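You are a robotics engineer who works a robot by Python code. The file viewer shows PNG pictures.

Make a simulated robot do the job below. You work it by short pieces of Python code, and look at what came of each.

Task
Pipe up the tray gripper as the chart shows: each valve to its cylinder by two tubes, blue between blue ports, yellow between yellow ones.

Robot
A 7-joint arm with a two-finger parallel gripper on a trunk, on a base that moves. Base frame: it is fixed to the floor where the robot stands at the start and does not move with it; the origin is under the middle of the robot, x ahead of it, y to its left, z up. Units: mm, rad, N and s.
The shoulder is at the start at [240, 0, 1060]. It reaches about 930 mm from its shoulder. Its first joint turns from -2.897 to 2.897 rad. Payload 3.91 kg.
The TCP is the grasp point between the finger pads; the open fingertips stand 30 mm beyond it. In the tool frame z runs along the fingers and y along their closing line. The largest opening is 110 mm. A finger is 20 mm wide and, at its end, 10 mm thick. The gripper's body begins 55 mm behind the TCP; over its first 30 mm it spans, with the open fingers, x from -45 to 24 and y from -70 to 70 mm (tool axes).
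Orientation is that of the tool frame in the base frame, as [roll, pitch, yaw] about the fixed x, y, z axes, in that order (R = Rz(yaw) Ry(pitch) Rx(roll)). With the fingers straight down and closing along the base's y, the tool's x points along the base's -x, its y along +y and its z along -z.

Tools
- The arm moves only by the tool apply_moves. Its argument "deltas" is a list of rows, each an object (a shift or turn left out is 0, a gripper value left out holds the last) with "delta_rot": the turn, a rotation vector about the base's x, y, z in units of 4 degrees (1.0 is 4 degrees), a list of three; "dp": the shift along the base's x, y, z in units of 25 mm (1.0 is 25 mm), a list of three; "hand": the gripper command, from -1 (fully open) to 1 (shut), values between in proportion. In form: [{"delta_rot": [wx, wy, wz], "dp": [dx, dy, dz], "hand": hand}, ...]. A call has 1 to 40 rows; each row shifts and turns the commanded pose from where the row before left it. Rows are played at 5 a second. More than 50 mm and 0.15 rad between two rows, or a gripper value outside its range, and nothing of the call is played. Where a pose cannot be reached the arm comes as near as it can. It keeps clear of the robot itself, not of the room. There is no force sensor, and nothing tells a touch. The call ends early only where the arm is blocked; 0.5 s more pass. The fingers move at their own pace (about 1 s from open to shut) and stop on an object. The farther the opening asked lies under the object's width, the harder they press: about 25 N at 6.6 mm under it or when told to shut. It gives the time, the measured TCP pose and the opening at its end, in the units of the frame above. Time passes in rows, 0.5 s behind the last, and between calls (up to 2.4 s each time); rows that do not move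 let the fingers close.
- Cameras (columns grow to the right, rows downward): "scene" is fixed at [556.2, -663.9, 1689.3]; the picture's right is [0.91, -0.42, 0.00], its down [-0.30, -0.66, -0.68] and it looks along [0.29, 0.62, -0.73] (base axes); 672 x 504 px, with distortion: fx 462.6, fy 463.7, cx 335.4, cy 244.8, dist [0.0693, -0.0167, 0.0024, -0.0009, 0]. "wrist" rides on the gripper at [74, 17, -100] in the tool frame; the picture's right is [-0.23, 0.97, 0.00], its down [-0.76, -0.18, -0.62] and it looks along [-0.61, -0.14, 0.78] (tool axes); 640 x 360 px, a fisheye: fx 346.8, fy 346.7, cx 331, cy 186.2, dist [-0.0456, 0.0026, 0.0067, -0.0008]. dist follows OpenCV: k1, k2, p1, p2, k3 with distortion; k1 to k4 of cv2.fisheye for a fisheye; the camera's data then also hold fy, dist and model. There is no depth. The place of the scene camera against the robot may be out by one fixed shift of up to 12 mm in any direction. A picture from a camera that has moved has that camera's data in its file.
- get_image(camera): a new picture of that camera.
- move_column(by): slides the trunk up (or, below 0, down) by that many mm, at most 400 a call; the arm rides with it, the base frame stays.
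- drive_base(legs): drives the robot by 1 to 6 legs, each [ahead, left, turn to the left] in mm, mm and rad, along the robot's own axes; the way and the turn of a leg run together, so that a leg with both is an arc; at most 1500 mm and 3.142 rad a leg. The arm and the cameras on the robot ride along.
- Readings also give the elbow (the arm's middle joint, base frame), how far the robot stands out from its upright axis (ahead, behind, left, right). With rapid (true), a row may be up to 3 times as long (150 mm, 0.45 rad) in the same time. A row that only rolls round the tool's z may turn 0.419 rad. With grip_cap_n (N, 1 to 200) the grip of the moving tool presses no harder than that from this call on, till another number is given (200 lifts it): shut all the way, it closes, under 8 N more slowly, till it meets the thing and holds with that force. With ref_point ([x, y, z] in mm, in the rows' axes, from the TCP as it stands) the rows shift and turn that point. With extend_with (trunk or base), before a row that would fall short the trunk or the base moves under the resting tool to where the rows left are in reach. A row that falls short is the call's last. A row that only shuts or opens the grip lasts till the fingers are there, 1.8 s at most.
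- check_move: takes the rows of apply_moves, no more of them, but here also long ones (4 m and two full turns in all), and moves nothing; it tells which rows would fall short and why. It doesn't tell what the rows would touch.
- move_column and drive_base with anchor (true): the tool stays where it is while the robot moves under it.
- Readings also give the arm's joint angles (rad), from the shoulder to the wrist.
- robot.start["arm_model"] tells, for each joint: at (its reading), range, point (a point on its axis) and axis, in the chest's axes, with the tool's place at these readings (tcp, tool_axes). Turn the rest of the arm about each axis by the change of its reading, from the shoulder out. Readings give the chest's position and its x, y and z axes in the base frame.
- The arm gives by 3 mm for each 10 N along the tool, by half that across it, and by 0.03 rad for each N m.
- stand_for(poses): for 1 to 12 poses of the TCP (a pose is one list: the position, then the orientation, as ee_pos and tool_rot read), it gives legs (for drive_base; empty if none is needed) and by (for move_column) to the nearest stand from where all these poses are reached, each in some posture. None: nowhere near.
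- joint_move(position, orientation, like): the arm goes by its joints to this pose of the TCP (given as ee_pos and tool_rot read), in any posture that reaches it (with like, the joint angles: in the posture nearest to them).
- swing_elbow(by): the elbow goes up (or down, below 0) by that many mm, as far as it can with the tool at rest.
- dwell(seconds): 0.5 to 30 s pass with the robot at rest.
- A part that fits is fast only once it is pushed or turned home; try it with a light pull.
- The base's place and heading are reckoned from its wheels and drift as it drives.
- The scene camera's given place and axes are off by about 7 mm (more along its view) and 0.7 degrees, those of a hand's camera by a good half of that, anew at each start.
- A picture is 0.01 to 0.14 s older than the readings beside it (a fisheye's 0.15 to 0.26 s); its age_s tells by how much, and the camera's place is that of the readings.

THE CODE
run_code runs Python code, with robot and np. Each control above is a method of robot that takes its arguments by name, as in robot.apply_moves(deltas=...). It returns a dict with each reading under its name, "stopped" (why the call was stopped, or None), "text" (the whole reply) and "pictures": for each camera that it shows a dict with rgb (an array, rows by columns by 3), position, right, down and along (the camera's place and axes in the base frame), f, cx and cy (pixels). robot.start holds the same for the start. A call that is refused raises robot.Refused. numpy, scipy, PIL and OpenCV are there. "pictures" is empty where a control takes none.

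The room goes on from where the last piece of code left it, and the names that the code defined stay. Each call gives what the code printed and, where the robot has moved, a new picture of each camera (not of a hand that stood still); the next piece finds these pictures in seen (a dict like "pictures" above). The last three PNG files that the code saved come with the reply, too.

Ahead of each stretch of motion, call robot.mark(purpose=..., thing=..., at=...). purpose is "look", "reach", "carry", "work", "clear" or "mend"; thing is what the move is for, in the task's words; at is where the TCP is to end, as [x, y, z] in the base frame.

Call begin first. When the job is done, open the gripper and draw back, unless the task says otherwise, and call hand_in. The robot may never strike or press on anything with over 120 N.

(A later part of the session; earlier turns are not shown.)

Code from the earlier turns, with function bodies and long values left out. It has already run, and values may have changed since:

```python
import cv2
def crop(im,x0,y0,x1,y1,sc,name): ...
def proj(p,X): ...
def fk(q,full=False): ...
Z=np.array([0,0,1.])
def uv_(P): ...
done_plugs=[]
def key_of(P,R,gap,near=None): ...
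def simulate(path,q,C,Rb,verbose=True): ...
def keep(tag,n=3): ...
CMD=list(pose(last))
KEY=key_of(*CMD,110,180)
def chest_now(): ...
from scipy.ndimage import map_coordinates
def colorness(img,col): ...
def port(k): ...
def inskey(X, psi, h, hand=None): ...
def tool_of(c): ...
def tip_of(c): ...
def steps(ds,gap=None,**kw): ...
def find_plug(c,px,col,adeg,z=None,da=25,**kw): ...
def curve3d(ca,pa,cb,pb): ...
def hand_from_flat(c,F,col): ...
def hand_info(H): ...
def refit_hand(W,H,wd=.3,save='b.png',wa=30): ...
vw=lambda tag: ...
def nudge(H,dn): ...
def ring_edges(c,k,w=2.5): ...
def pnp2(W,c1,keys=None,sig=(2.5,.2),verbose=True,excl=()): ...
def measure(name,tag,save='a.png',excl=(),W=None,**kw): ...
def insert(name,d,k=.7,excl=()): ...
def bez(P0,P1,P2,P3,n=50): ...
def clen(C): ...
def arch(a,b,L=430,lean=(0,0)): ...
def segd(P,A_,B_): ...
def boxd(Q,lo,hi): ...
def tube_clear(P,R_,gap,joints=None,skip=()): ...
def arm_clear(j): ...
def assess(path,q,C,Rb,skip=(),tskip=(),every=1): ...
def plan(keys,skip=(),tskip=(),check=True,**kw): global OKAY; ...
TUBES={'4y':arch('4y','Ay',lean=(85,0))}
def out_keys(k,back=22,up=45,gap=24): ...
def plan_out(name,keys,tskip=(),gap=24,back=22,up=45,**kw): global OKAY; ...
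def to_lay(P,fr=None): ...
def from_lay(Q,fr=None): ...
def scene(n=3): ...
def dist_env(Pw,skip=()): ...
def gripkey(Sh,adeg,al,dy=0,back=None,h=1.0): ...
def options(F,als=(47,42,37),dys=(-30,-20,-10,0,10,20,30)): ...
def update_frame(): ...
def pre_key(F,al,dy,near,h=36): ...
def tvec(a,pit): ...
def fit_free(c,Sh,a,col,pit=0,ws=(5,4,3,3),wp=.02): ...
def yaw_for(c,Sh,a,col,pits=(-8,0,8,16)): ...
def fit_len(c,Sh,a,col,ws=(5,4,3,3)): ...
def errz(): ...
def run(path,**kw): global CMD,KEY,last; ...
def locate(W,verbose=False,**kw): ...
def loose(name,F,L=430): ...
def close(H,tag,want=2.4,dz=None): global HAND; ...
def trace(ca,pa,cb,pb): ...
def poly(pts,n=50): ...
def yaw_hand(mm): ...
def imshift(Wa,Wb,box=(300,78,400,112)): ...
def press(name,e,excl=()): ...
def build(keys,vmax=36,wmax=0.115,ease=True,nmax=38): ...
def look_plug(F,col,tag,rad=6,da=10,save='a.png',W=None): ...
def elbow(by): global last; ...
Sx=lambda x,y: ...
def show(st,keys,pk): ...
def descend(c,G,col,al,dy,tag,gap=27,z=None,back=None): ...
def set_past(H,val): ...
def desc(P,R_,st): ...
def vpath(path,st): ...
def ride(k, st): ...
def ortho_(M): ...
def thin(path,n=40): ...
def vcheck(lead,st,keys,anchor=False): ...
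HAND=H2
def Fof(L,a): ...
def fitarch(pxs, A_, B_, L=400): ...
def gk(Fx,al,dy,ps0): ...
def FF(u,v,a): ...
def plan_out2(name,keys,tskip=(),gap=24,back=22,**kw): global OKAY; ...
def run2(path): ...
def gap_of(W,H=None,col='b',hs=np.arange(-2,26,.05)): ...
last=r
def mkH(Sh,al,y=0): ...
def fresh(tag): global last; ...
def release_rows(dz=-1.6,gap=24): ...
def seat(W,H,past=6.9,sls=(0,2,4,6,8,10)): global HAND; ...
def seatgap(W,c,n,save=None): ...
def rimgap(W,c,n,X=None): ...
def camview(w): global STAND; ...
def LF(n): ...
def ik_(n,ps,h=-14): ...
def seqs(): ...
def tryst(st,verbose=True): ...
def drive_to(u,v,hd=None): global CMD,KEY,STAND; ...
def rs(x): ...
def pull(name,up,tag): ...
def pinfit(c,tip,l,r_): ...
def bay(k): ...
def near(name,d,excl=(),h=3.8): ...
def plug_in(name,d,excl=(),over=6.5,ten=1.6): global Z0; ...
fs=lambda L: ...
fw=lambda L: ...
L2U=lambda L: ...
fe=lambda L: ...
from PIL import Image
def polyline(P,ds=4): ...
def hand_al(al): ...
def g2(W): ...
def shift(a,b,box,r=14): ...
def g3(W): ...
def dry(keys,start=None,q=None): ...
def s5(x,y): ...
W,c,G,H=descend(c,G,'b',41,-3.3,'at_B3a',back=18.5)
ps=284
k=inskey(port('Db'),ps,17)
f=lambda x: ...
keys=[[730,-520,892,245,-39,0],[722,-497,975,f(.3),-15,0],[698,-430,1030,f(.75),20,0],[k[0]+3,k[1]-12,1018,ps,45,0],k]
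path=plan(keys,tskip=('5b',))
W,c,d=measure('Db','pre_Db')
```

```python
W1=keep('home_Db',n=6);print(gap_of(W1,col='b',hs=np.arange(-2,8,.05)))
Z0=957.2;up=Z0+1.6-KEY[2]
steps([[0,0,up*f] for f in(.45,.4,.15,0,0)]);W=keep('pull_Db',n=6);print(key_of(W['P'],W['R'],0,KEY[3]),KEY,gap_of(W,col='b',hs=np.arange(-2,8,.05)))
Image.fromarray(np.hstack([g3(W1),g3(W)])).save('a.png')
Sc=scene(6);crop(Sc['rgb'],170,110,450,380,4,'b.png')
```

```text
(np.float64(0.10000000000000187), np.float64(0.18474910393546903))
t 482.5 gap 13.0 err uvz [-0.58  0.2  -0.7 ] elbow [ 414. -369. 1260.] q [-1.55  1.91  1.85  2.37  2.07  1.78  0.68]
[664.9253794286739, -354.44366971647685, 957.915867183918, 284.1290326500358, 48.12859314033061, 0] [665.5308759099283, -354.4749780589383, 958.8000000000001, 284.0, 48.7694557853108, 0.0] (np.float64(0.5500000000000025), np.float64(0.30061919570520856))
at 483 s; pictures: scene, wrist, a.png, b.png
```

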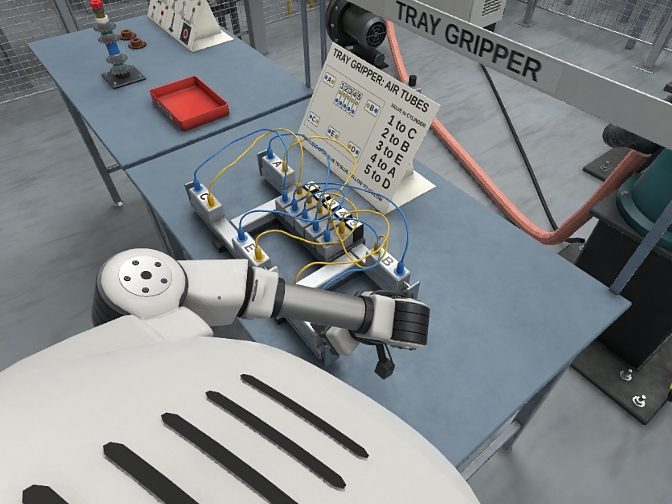

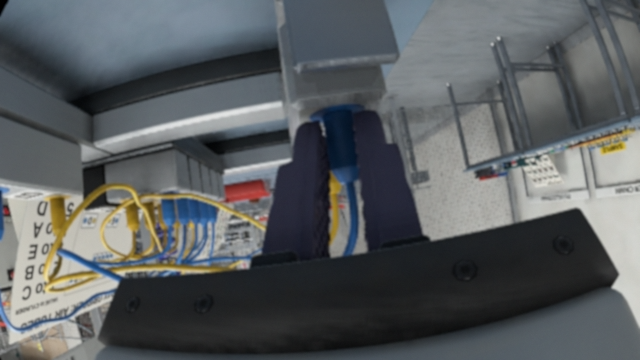

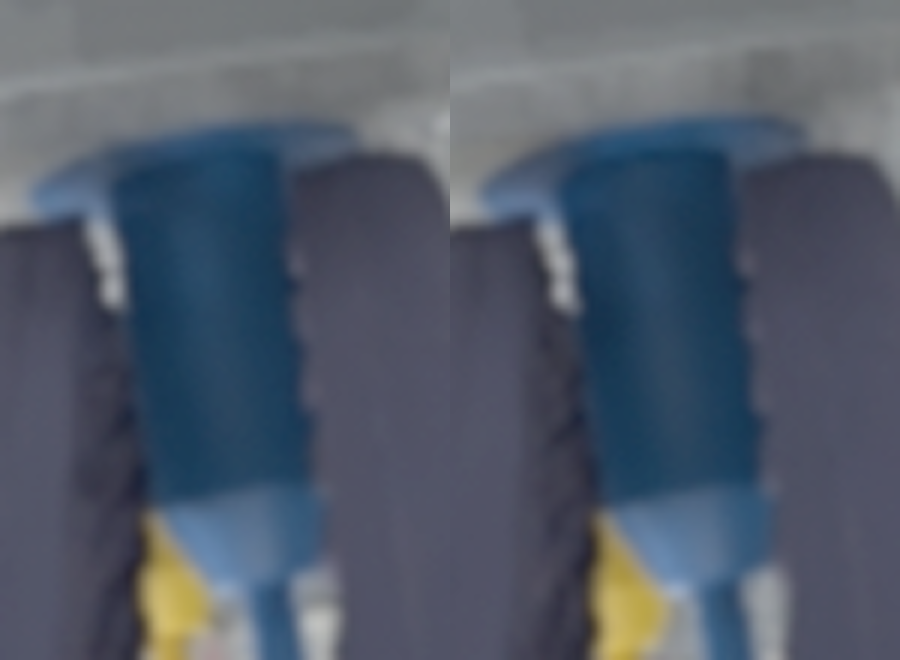

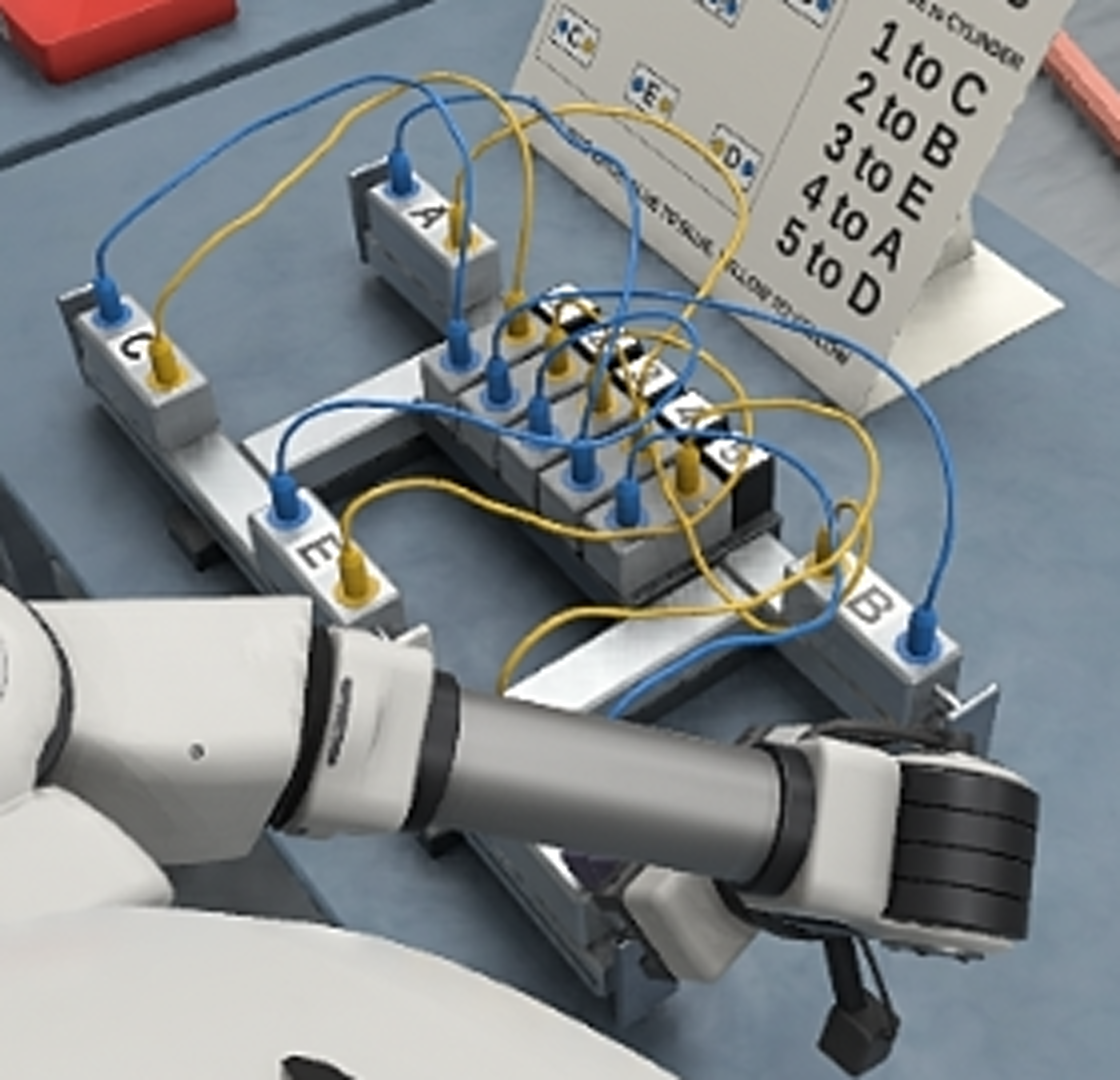

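```python
done_plugs.append('Db')
TUBES['5b']=polyline([(664,-351,971),(668,-351,995),(690,-350,1008),(740,-345,998),(790,-338,983),(840,-320,975),(865,-280,985),(855,-230,1000),(825,-195,1003),(811,-183,971)])
keys=[[690,-420,1015,286,44,45],[770,-490,1075,296,32,70]]
path=plan_out2('Db',keys,gap=26)
qs,err,wm=simulate(path,np.array(last['joint angles']),*chest_now(),False);Cc,Rbc=chest_now()
j=fk(qs[-1],True)[2]@Rbc.T+Cc;print(np.round(proj(Sc,j)),np.round(proj(Sc,path[-1][0][None])))
```

```text
8 rows; hand {'fing': (13.4, 'D', 0)} | tubes (10.6, '5b', 'fing', 0) | arm (171.3, 'D', 0) | ik err 0.0 margin (0.09, 6, 5) q [-1.23  2.03  1.49  2.09  1.38  1.91  0.48] elbow [ 521. -403. 1311.]
check: every row is in reach
[[340. 578.]
 [340. 598.]
 [293. 478.]
 [231. 239.]
 [334. 222.]
 [531. 245.]
 [489. 266.]] [426. 298.]
at 483 s; pictures: scene, wrist
```

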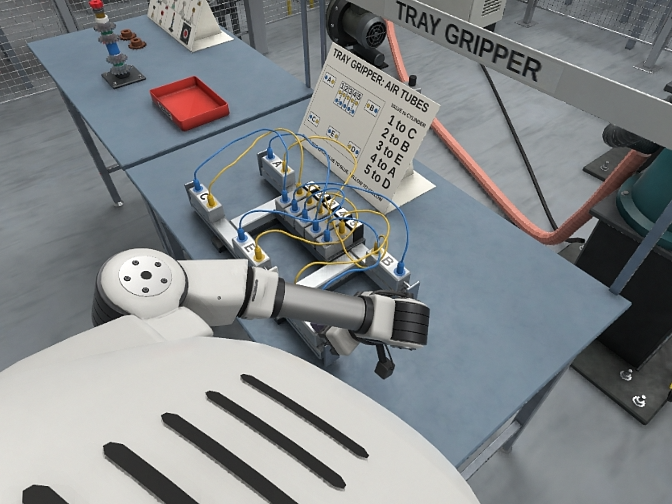

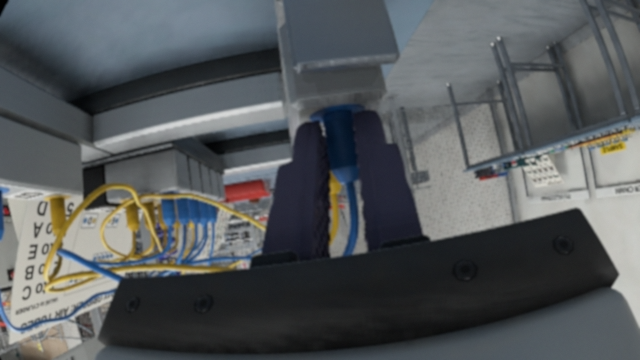

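```python
for kk in ([780,-560,1000,290,15,70],[800,-600,1000,295,15,70],[820,-620,1000,300,20,70],[780,-600,980,285,5,70],[760,-520,1000,290,25,70]):
    keys=[[690,-420,1005,286,42,45],kk]
    pre,k=release_rows(gap=26);path=pre+build([k]+out_keys(k,22,45,26)[:1]+keys)
    qs,err,wm=simulate(path,np.array(last['joint angles']),*chest_now(),False)
    j=fk(qs[-1],True)[2]@Rbc.T+Cc;print(kk,len(path),round(err,1),wm,np.round(proj(Sc,j[3:])).tolist(),np.round(proj(Sc,path[-1][0][None])),uv_(j[3]).round())
```

```text
[780, -560, 1000, 290, 15, 70] 11 0.0 (0.16, 6, 4) [[235.0, 260.0], [330.0, 252.0], [519.0, 287.0], [492.0, 311.0]] [452. 348.] [ 527. -380. 1249.]
[800, -600, 1000, 295, 15, 70] 12 0.0 (0.16, 6, 5) [[272.0, 250.0], [366.0, 248.0], [558.0, 297.0], [527.0, 322.0]] [480. 359.] [ 572. -396. 1252.]
[820, -620, 1000, 300, 20, 70] 13 0.0 (0.15, 6, 5) [[312.0, 241.0], [405.0, 245.0], [598.0, 304.0], [558.0, 327.0]] [500. 362.] [ 617. -423. 1261.]
[780, -600, 980, 285, 5, 70] 12 0.0 (0.16, 6, 4) [[232.0, 273.0], [323.0, 266.0], [511.0, 301.0], [494.0, 329.0]] [467. 371.] [ 522. -371. 1218.]
[760, -520, 1000, 290, 25, 70] 10 0.0 (0.16, 6, 5) [[227.0, 256.0], [324.0, 251.0], [509.0, 294.0], [477.0, 312.0]] [427. 339.] [ 518. -383. 1265.]
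at 483 s; pictures: none, as the robot has not moved
```

```python
Sc_before=Sc
keys=[[688,-415,1005,286,43,50],[755,-515,1025,292,30,80]]
path=plan_out2('Db',keys,gap=26);assert OKAY
robot.mark(purpose='clear',thing='blue tube end in port D blue',at=[float(x) for x in path[-1][0]])
run(path+[path[-1]])
Wf=keep('final',n=8)
Image.fromarray(cv2.resize(Wf['rgb'],None,fx=2.4,fy=2.4,interpolation=cv2.INTER_CUBIC)).save('a.png')
Sc=scene(6);crop(Sc['rgb'],170,110,450,380,4,'b.png')
```

```text
8 rows; hand {'fing': (12.9, 'D', 0)} | tubes (10.6, '5b', 'fing', 0) | arm (170.4, 'D', 0) | ik err 0.0 margin (0.14, 6, 4) q [-1.23  1.96  1.54  2.23  1.44  1.84  0.4 ] elbow [ 524. -392. 1286.]
check: every row is in reach
t 486.0 gap 82.6 err uvz [-0.06 -1.65  0.35] elbow [ 528. -388. 1276.] q [-1.23  1.92  1.53  2.23  1.46  1.87  0.39]
at 486 s; pictures: scene, wrist, a.png, b.png
```

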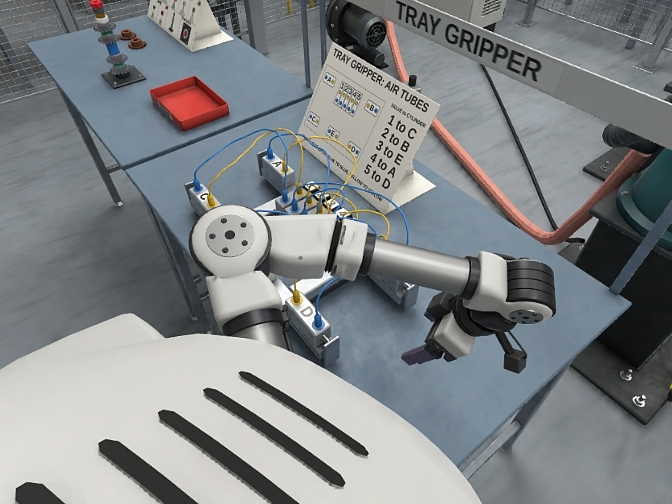

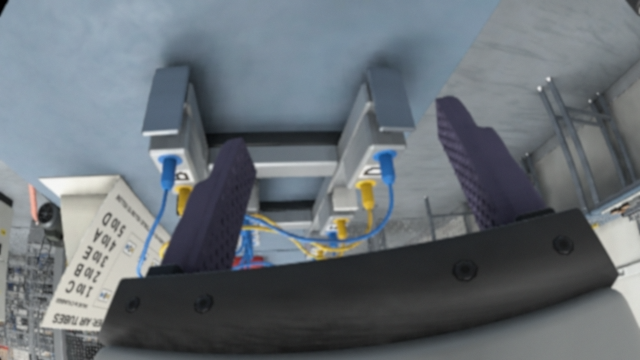

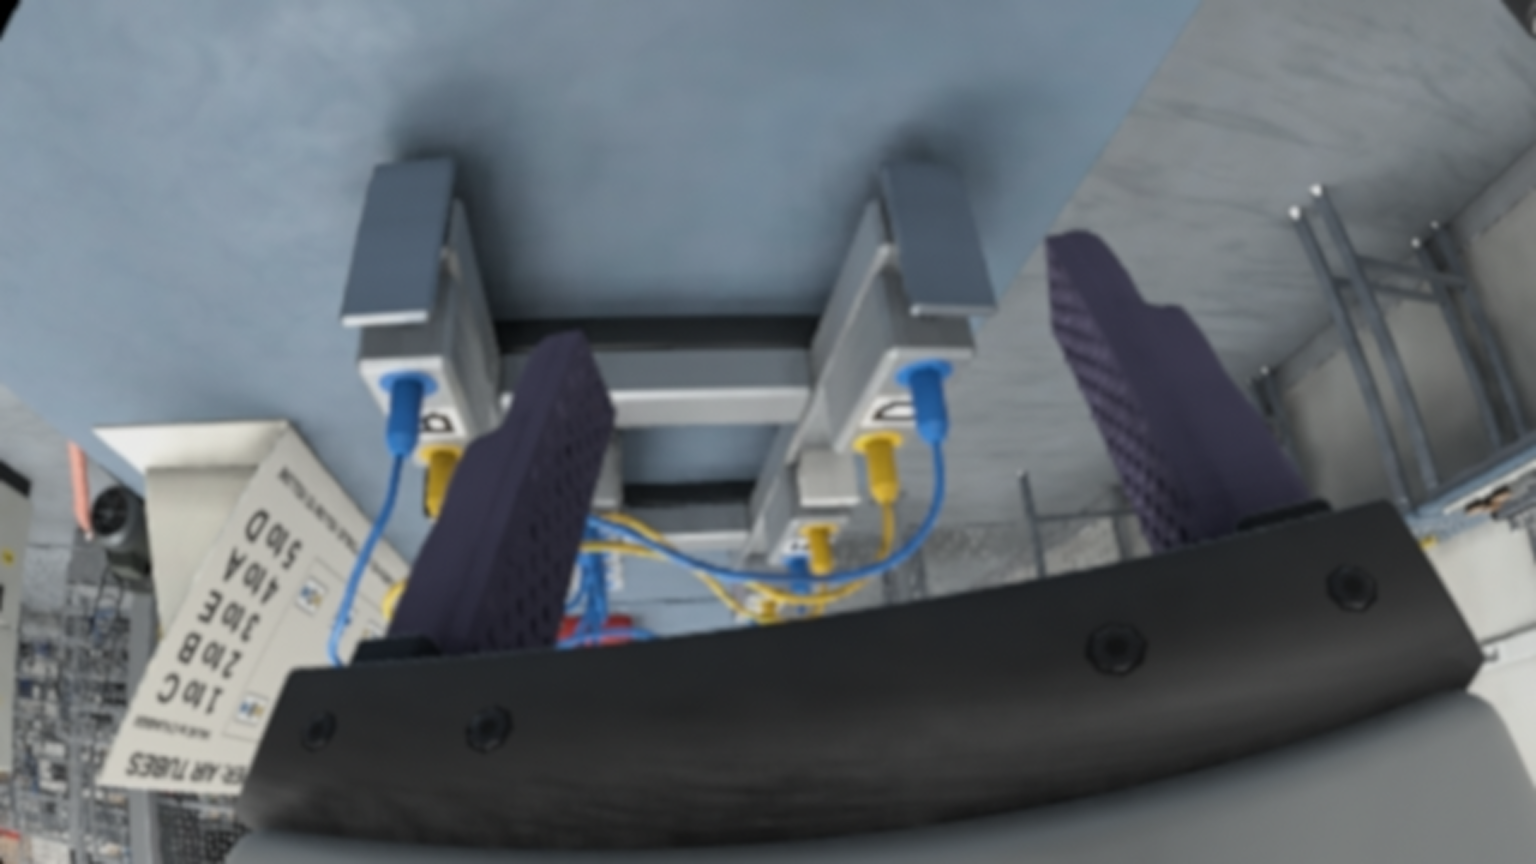

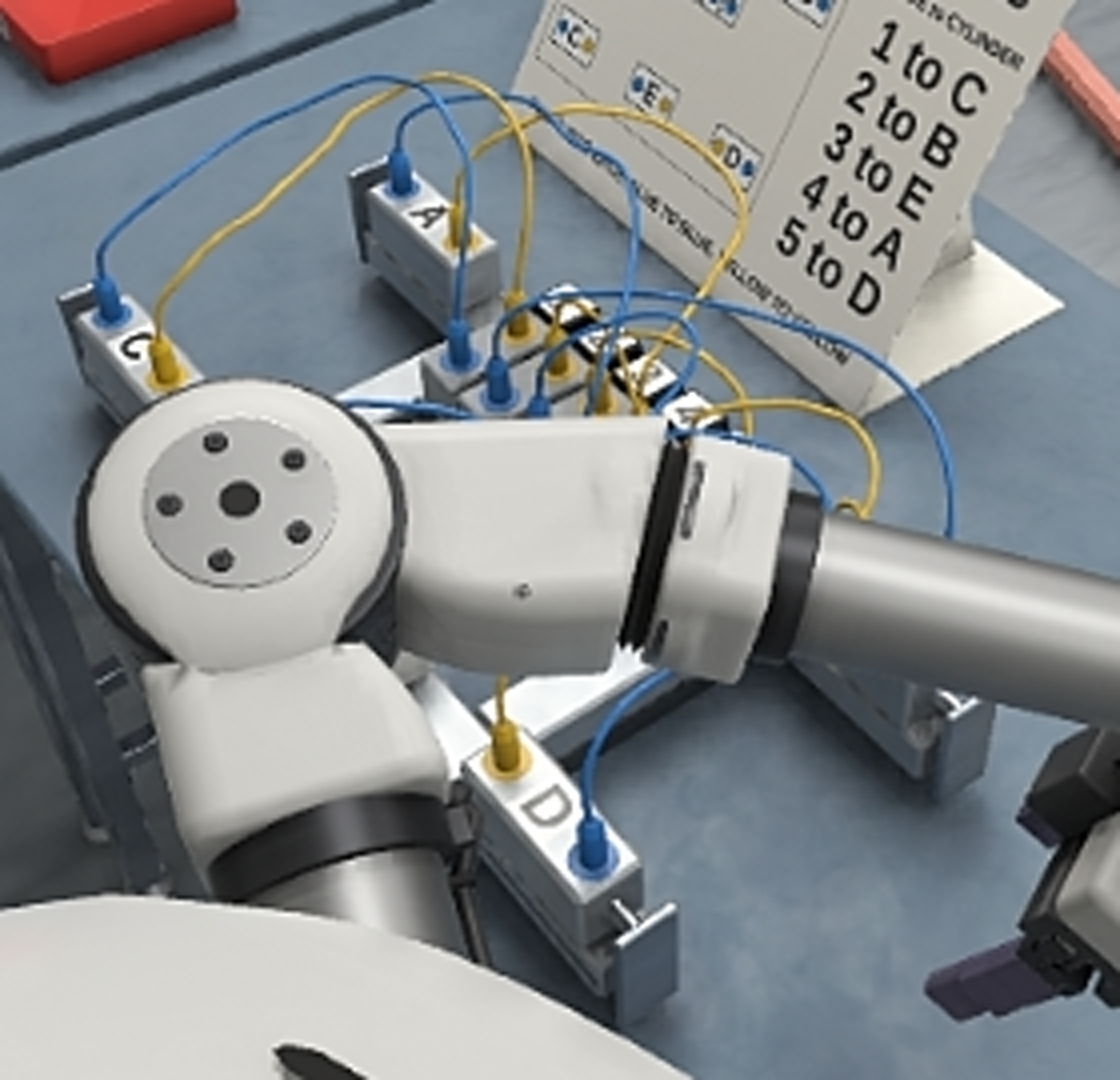

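```python
def gz(W,x0,y0,x1,y1,s):
    im=W['rgb'].astype(float);im=(255*(im/255)**.7).clip(0,255).astype(np.uint8);return cv2.resize(im[y0:y1,x0:x1],None,fx=s,fy=s,interpolation=cv2.INTER_CUBIC)[::-1,::-1]
Image.fromarray(np.hstack([gz(Wf,325,135,415,245,7),gz(Wf,140,135,210,245,7)])).save('a.png')
Wp=vw('pre_Dy');Wq=vw('pre_5b')
Image.fromarray(np.vstack([gz(Wp,140,130,290,215,8),gz(Wq,385,20,625,125,5)])).save('b.png')
S0=robot.start['pictures']['scene']['rgb']
Image.fromarray(np.hstack([S0,Sc_before['rgb']])).save('c.png')
cp=locate(Wp)
for n in ('5b','4b','3b','5y','By'):
    print(n,np.round(proj(cp,np.array([port(n),port(n)+[0,0,30]])),1).tolist())
```

```text
no rings
5b [[191.1, 143.2], [195.2, 177.7]]
4b [[216.5, 147.8], [220.7, 178.6]]
3b [[237.3, 151.6], [241.3, 179.3]]
5y [[156.7, 154.3], [160.3, 186.5]]
By [[61.3, 153.0], [63.6, 192.2]]
at 486 s; pictures: a.png, b.png, c.png
```

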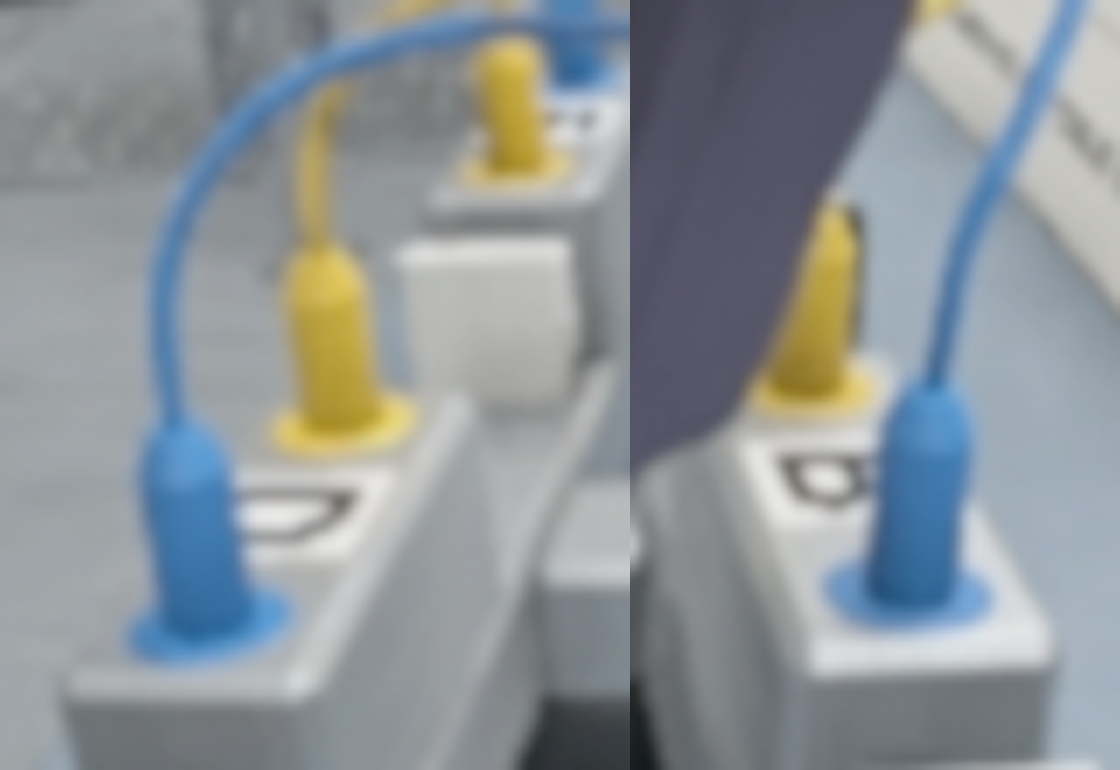

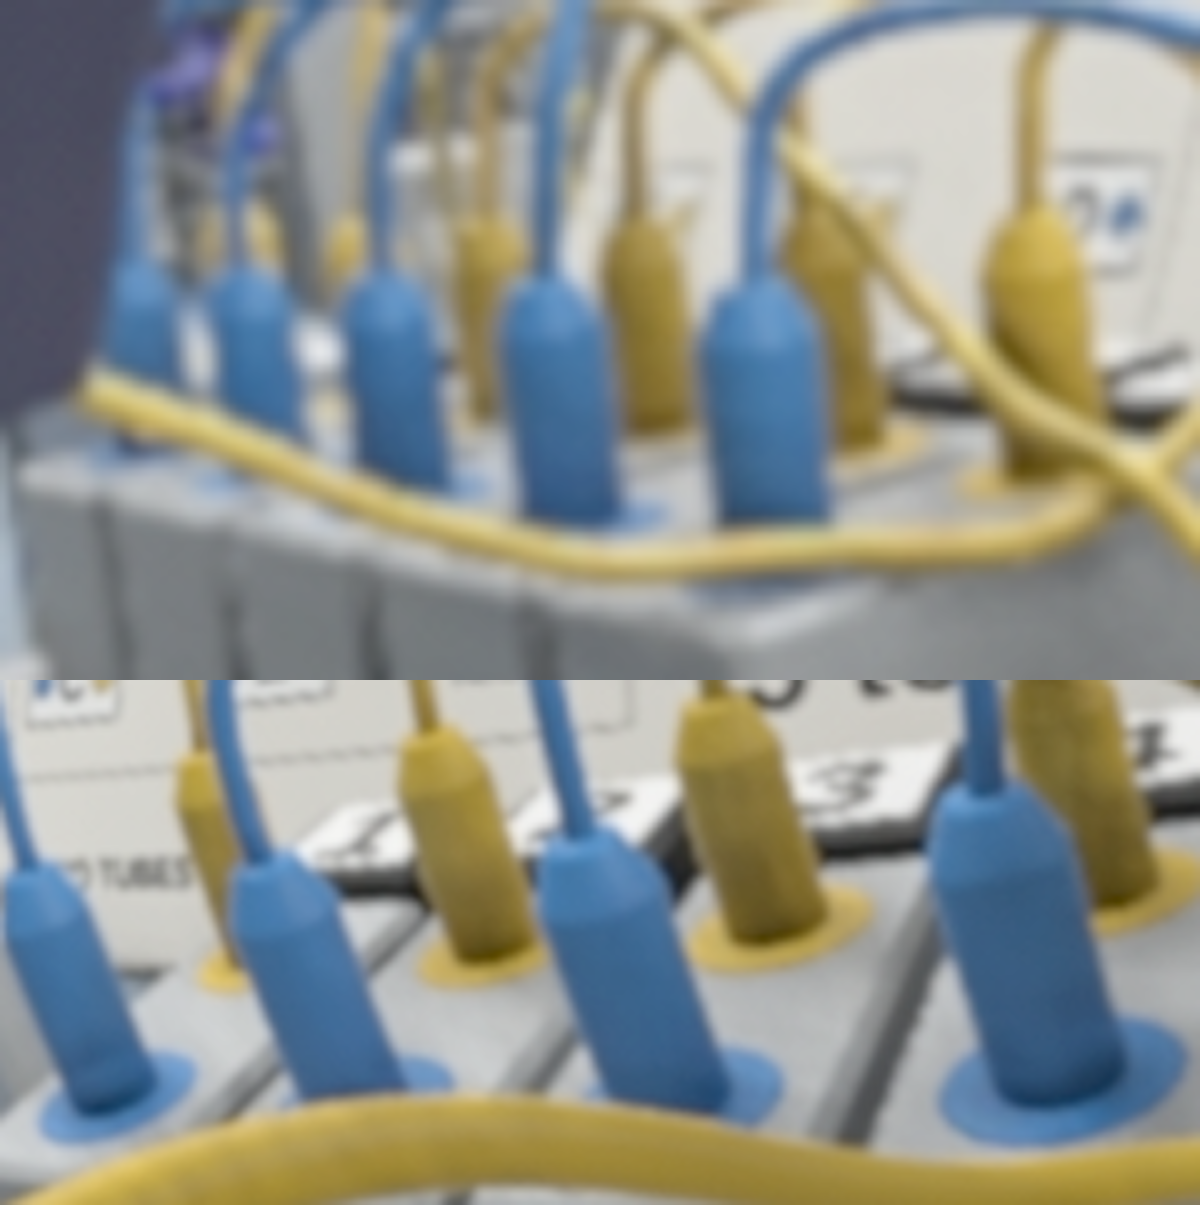

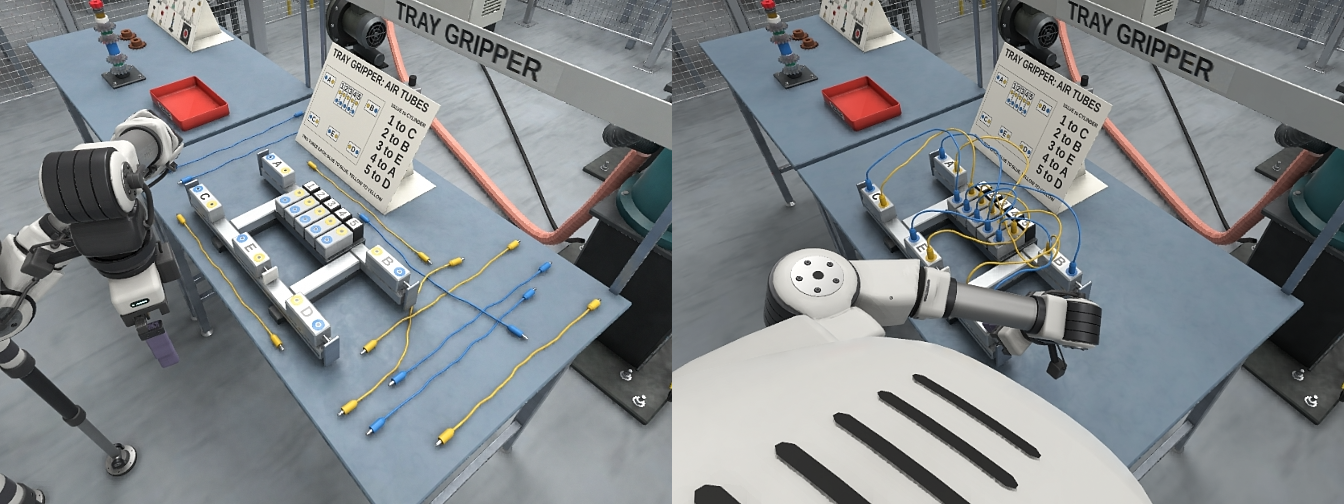

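```python
import io,contextlib
def cone_h(W,c,n):
    X=port(n);v=c['position']-X;v[2]=0;v/=np.linalg.norm(v);y=np.cross(Z,v);Cn=colorness(W['rgb'],'b')
    hh=np.arange(10,40,.1);ys=np.arange(-12,12.01,.2)
    P=X+hh[:,None,None]*Z+ys[None,:,None]*y;A=map_coordinates(Cn,proj(c,P.reshape(-1,3)).T[::-1],order=1).reshape(len(hh),len(ys))
    m=(hh>13)&(hh<19);pr=np.clip(A[m].mean(0),0,None);y0=(pr*ys).sum()/pr.sum()
    sel=abs(ys-y0)<8.5;lvl=np.median(A[(hh>20)&(hh<26)][:,abs(ys-y0)<2.5]);w=np.clip(A[:,sel]/lvl,0,1).sum(1)*.2
    wb=w[(hh>15)&(hh<20)].mean();wt=w[hh>36].mean();out=[]
    for fr in (.35,.5,.65):
        t=wt+fr*(wb-wt);i=np.where((w>t)&(hh<36))[0][-1];out.append(hh[i])
    return round(np.mean(out),2)
for tg in ('pre_Dy','near_Dy','in_Dy','home_Dy','pull_Dy'):
    w=vw(tg)
    with contextlib.redirect_stdout(io.StringIO()): cc=locate(w)
    print(tg,[(n,float(cone_h(w,cc,n))) for n in ('5b','4b','3b','2b')])
```

```text
pre_Dy [('5b', 30.4), ('4b', 30.43), ('3b', 30.1), ('2b', 30.63)]
near_Dy [('5b', 30.97), ('4b', 30.3), ('3b', 30.53), ('2b', 30.1)]
in_Dy [('5b', 28.57), ('4b', 28.07), ('3b', 28.2), ('2b', 27.77)]
home_Dy [('5b', 32.77), ('4b', 32.13), ('3b', 33.4), ('2b', 27.43)]
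pull_Dy [('5b', 29.6), ('4b', 29.27), ('3b', 29.1), ('2b', 23.37)]
at 486 s; pictures: none, as the robot has not moved
```

Request:
hand_in()

```text
Handed in.
```

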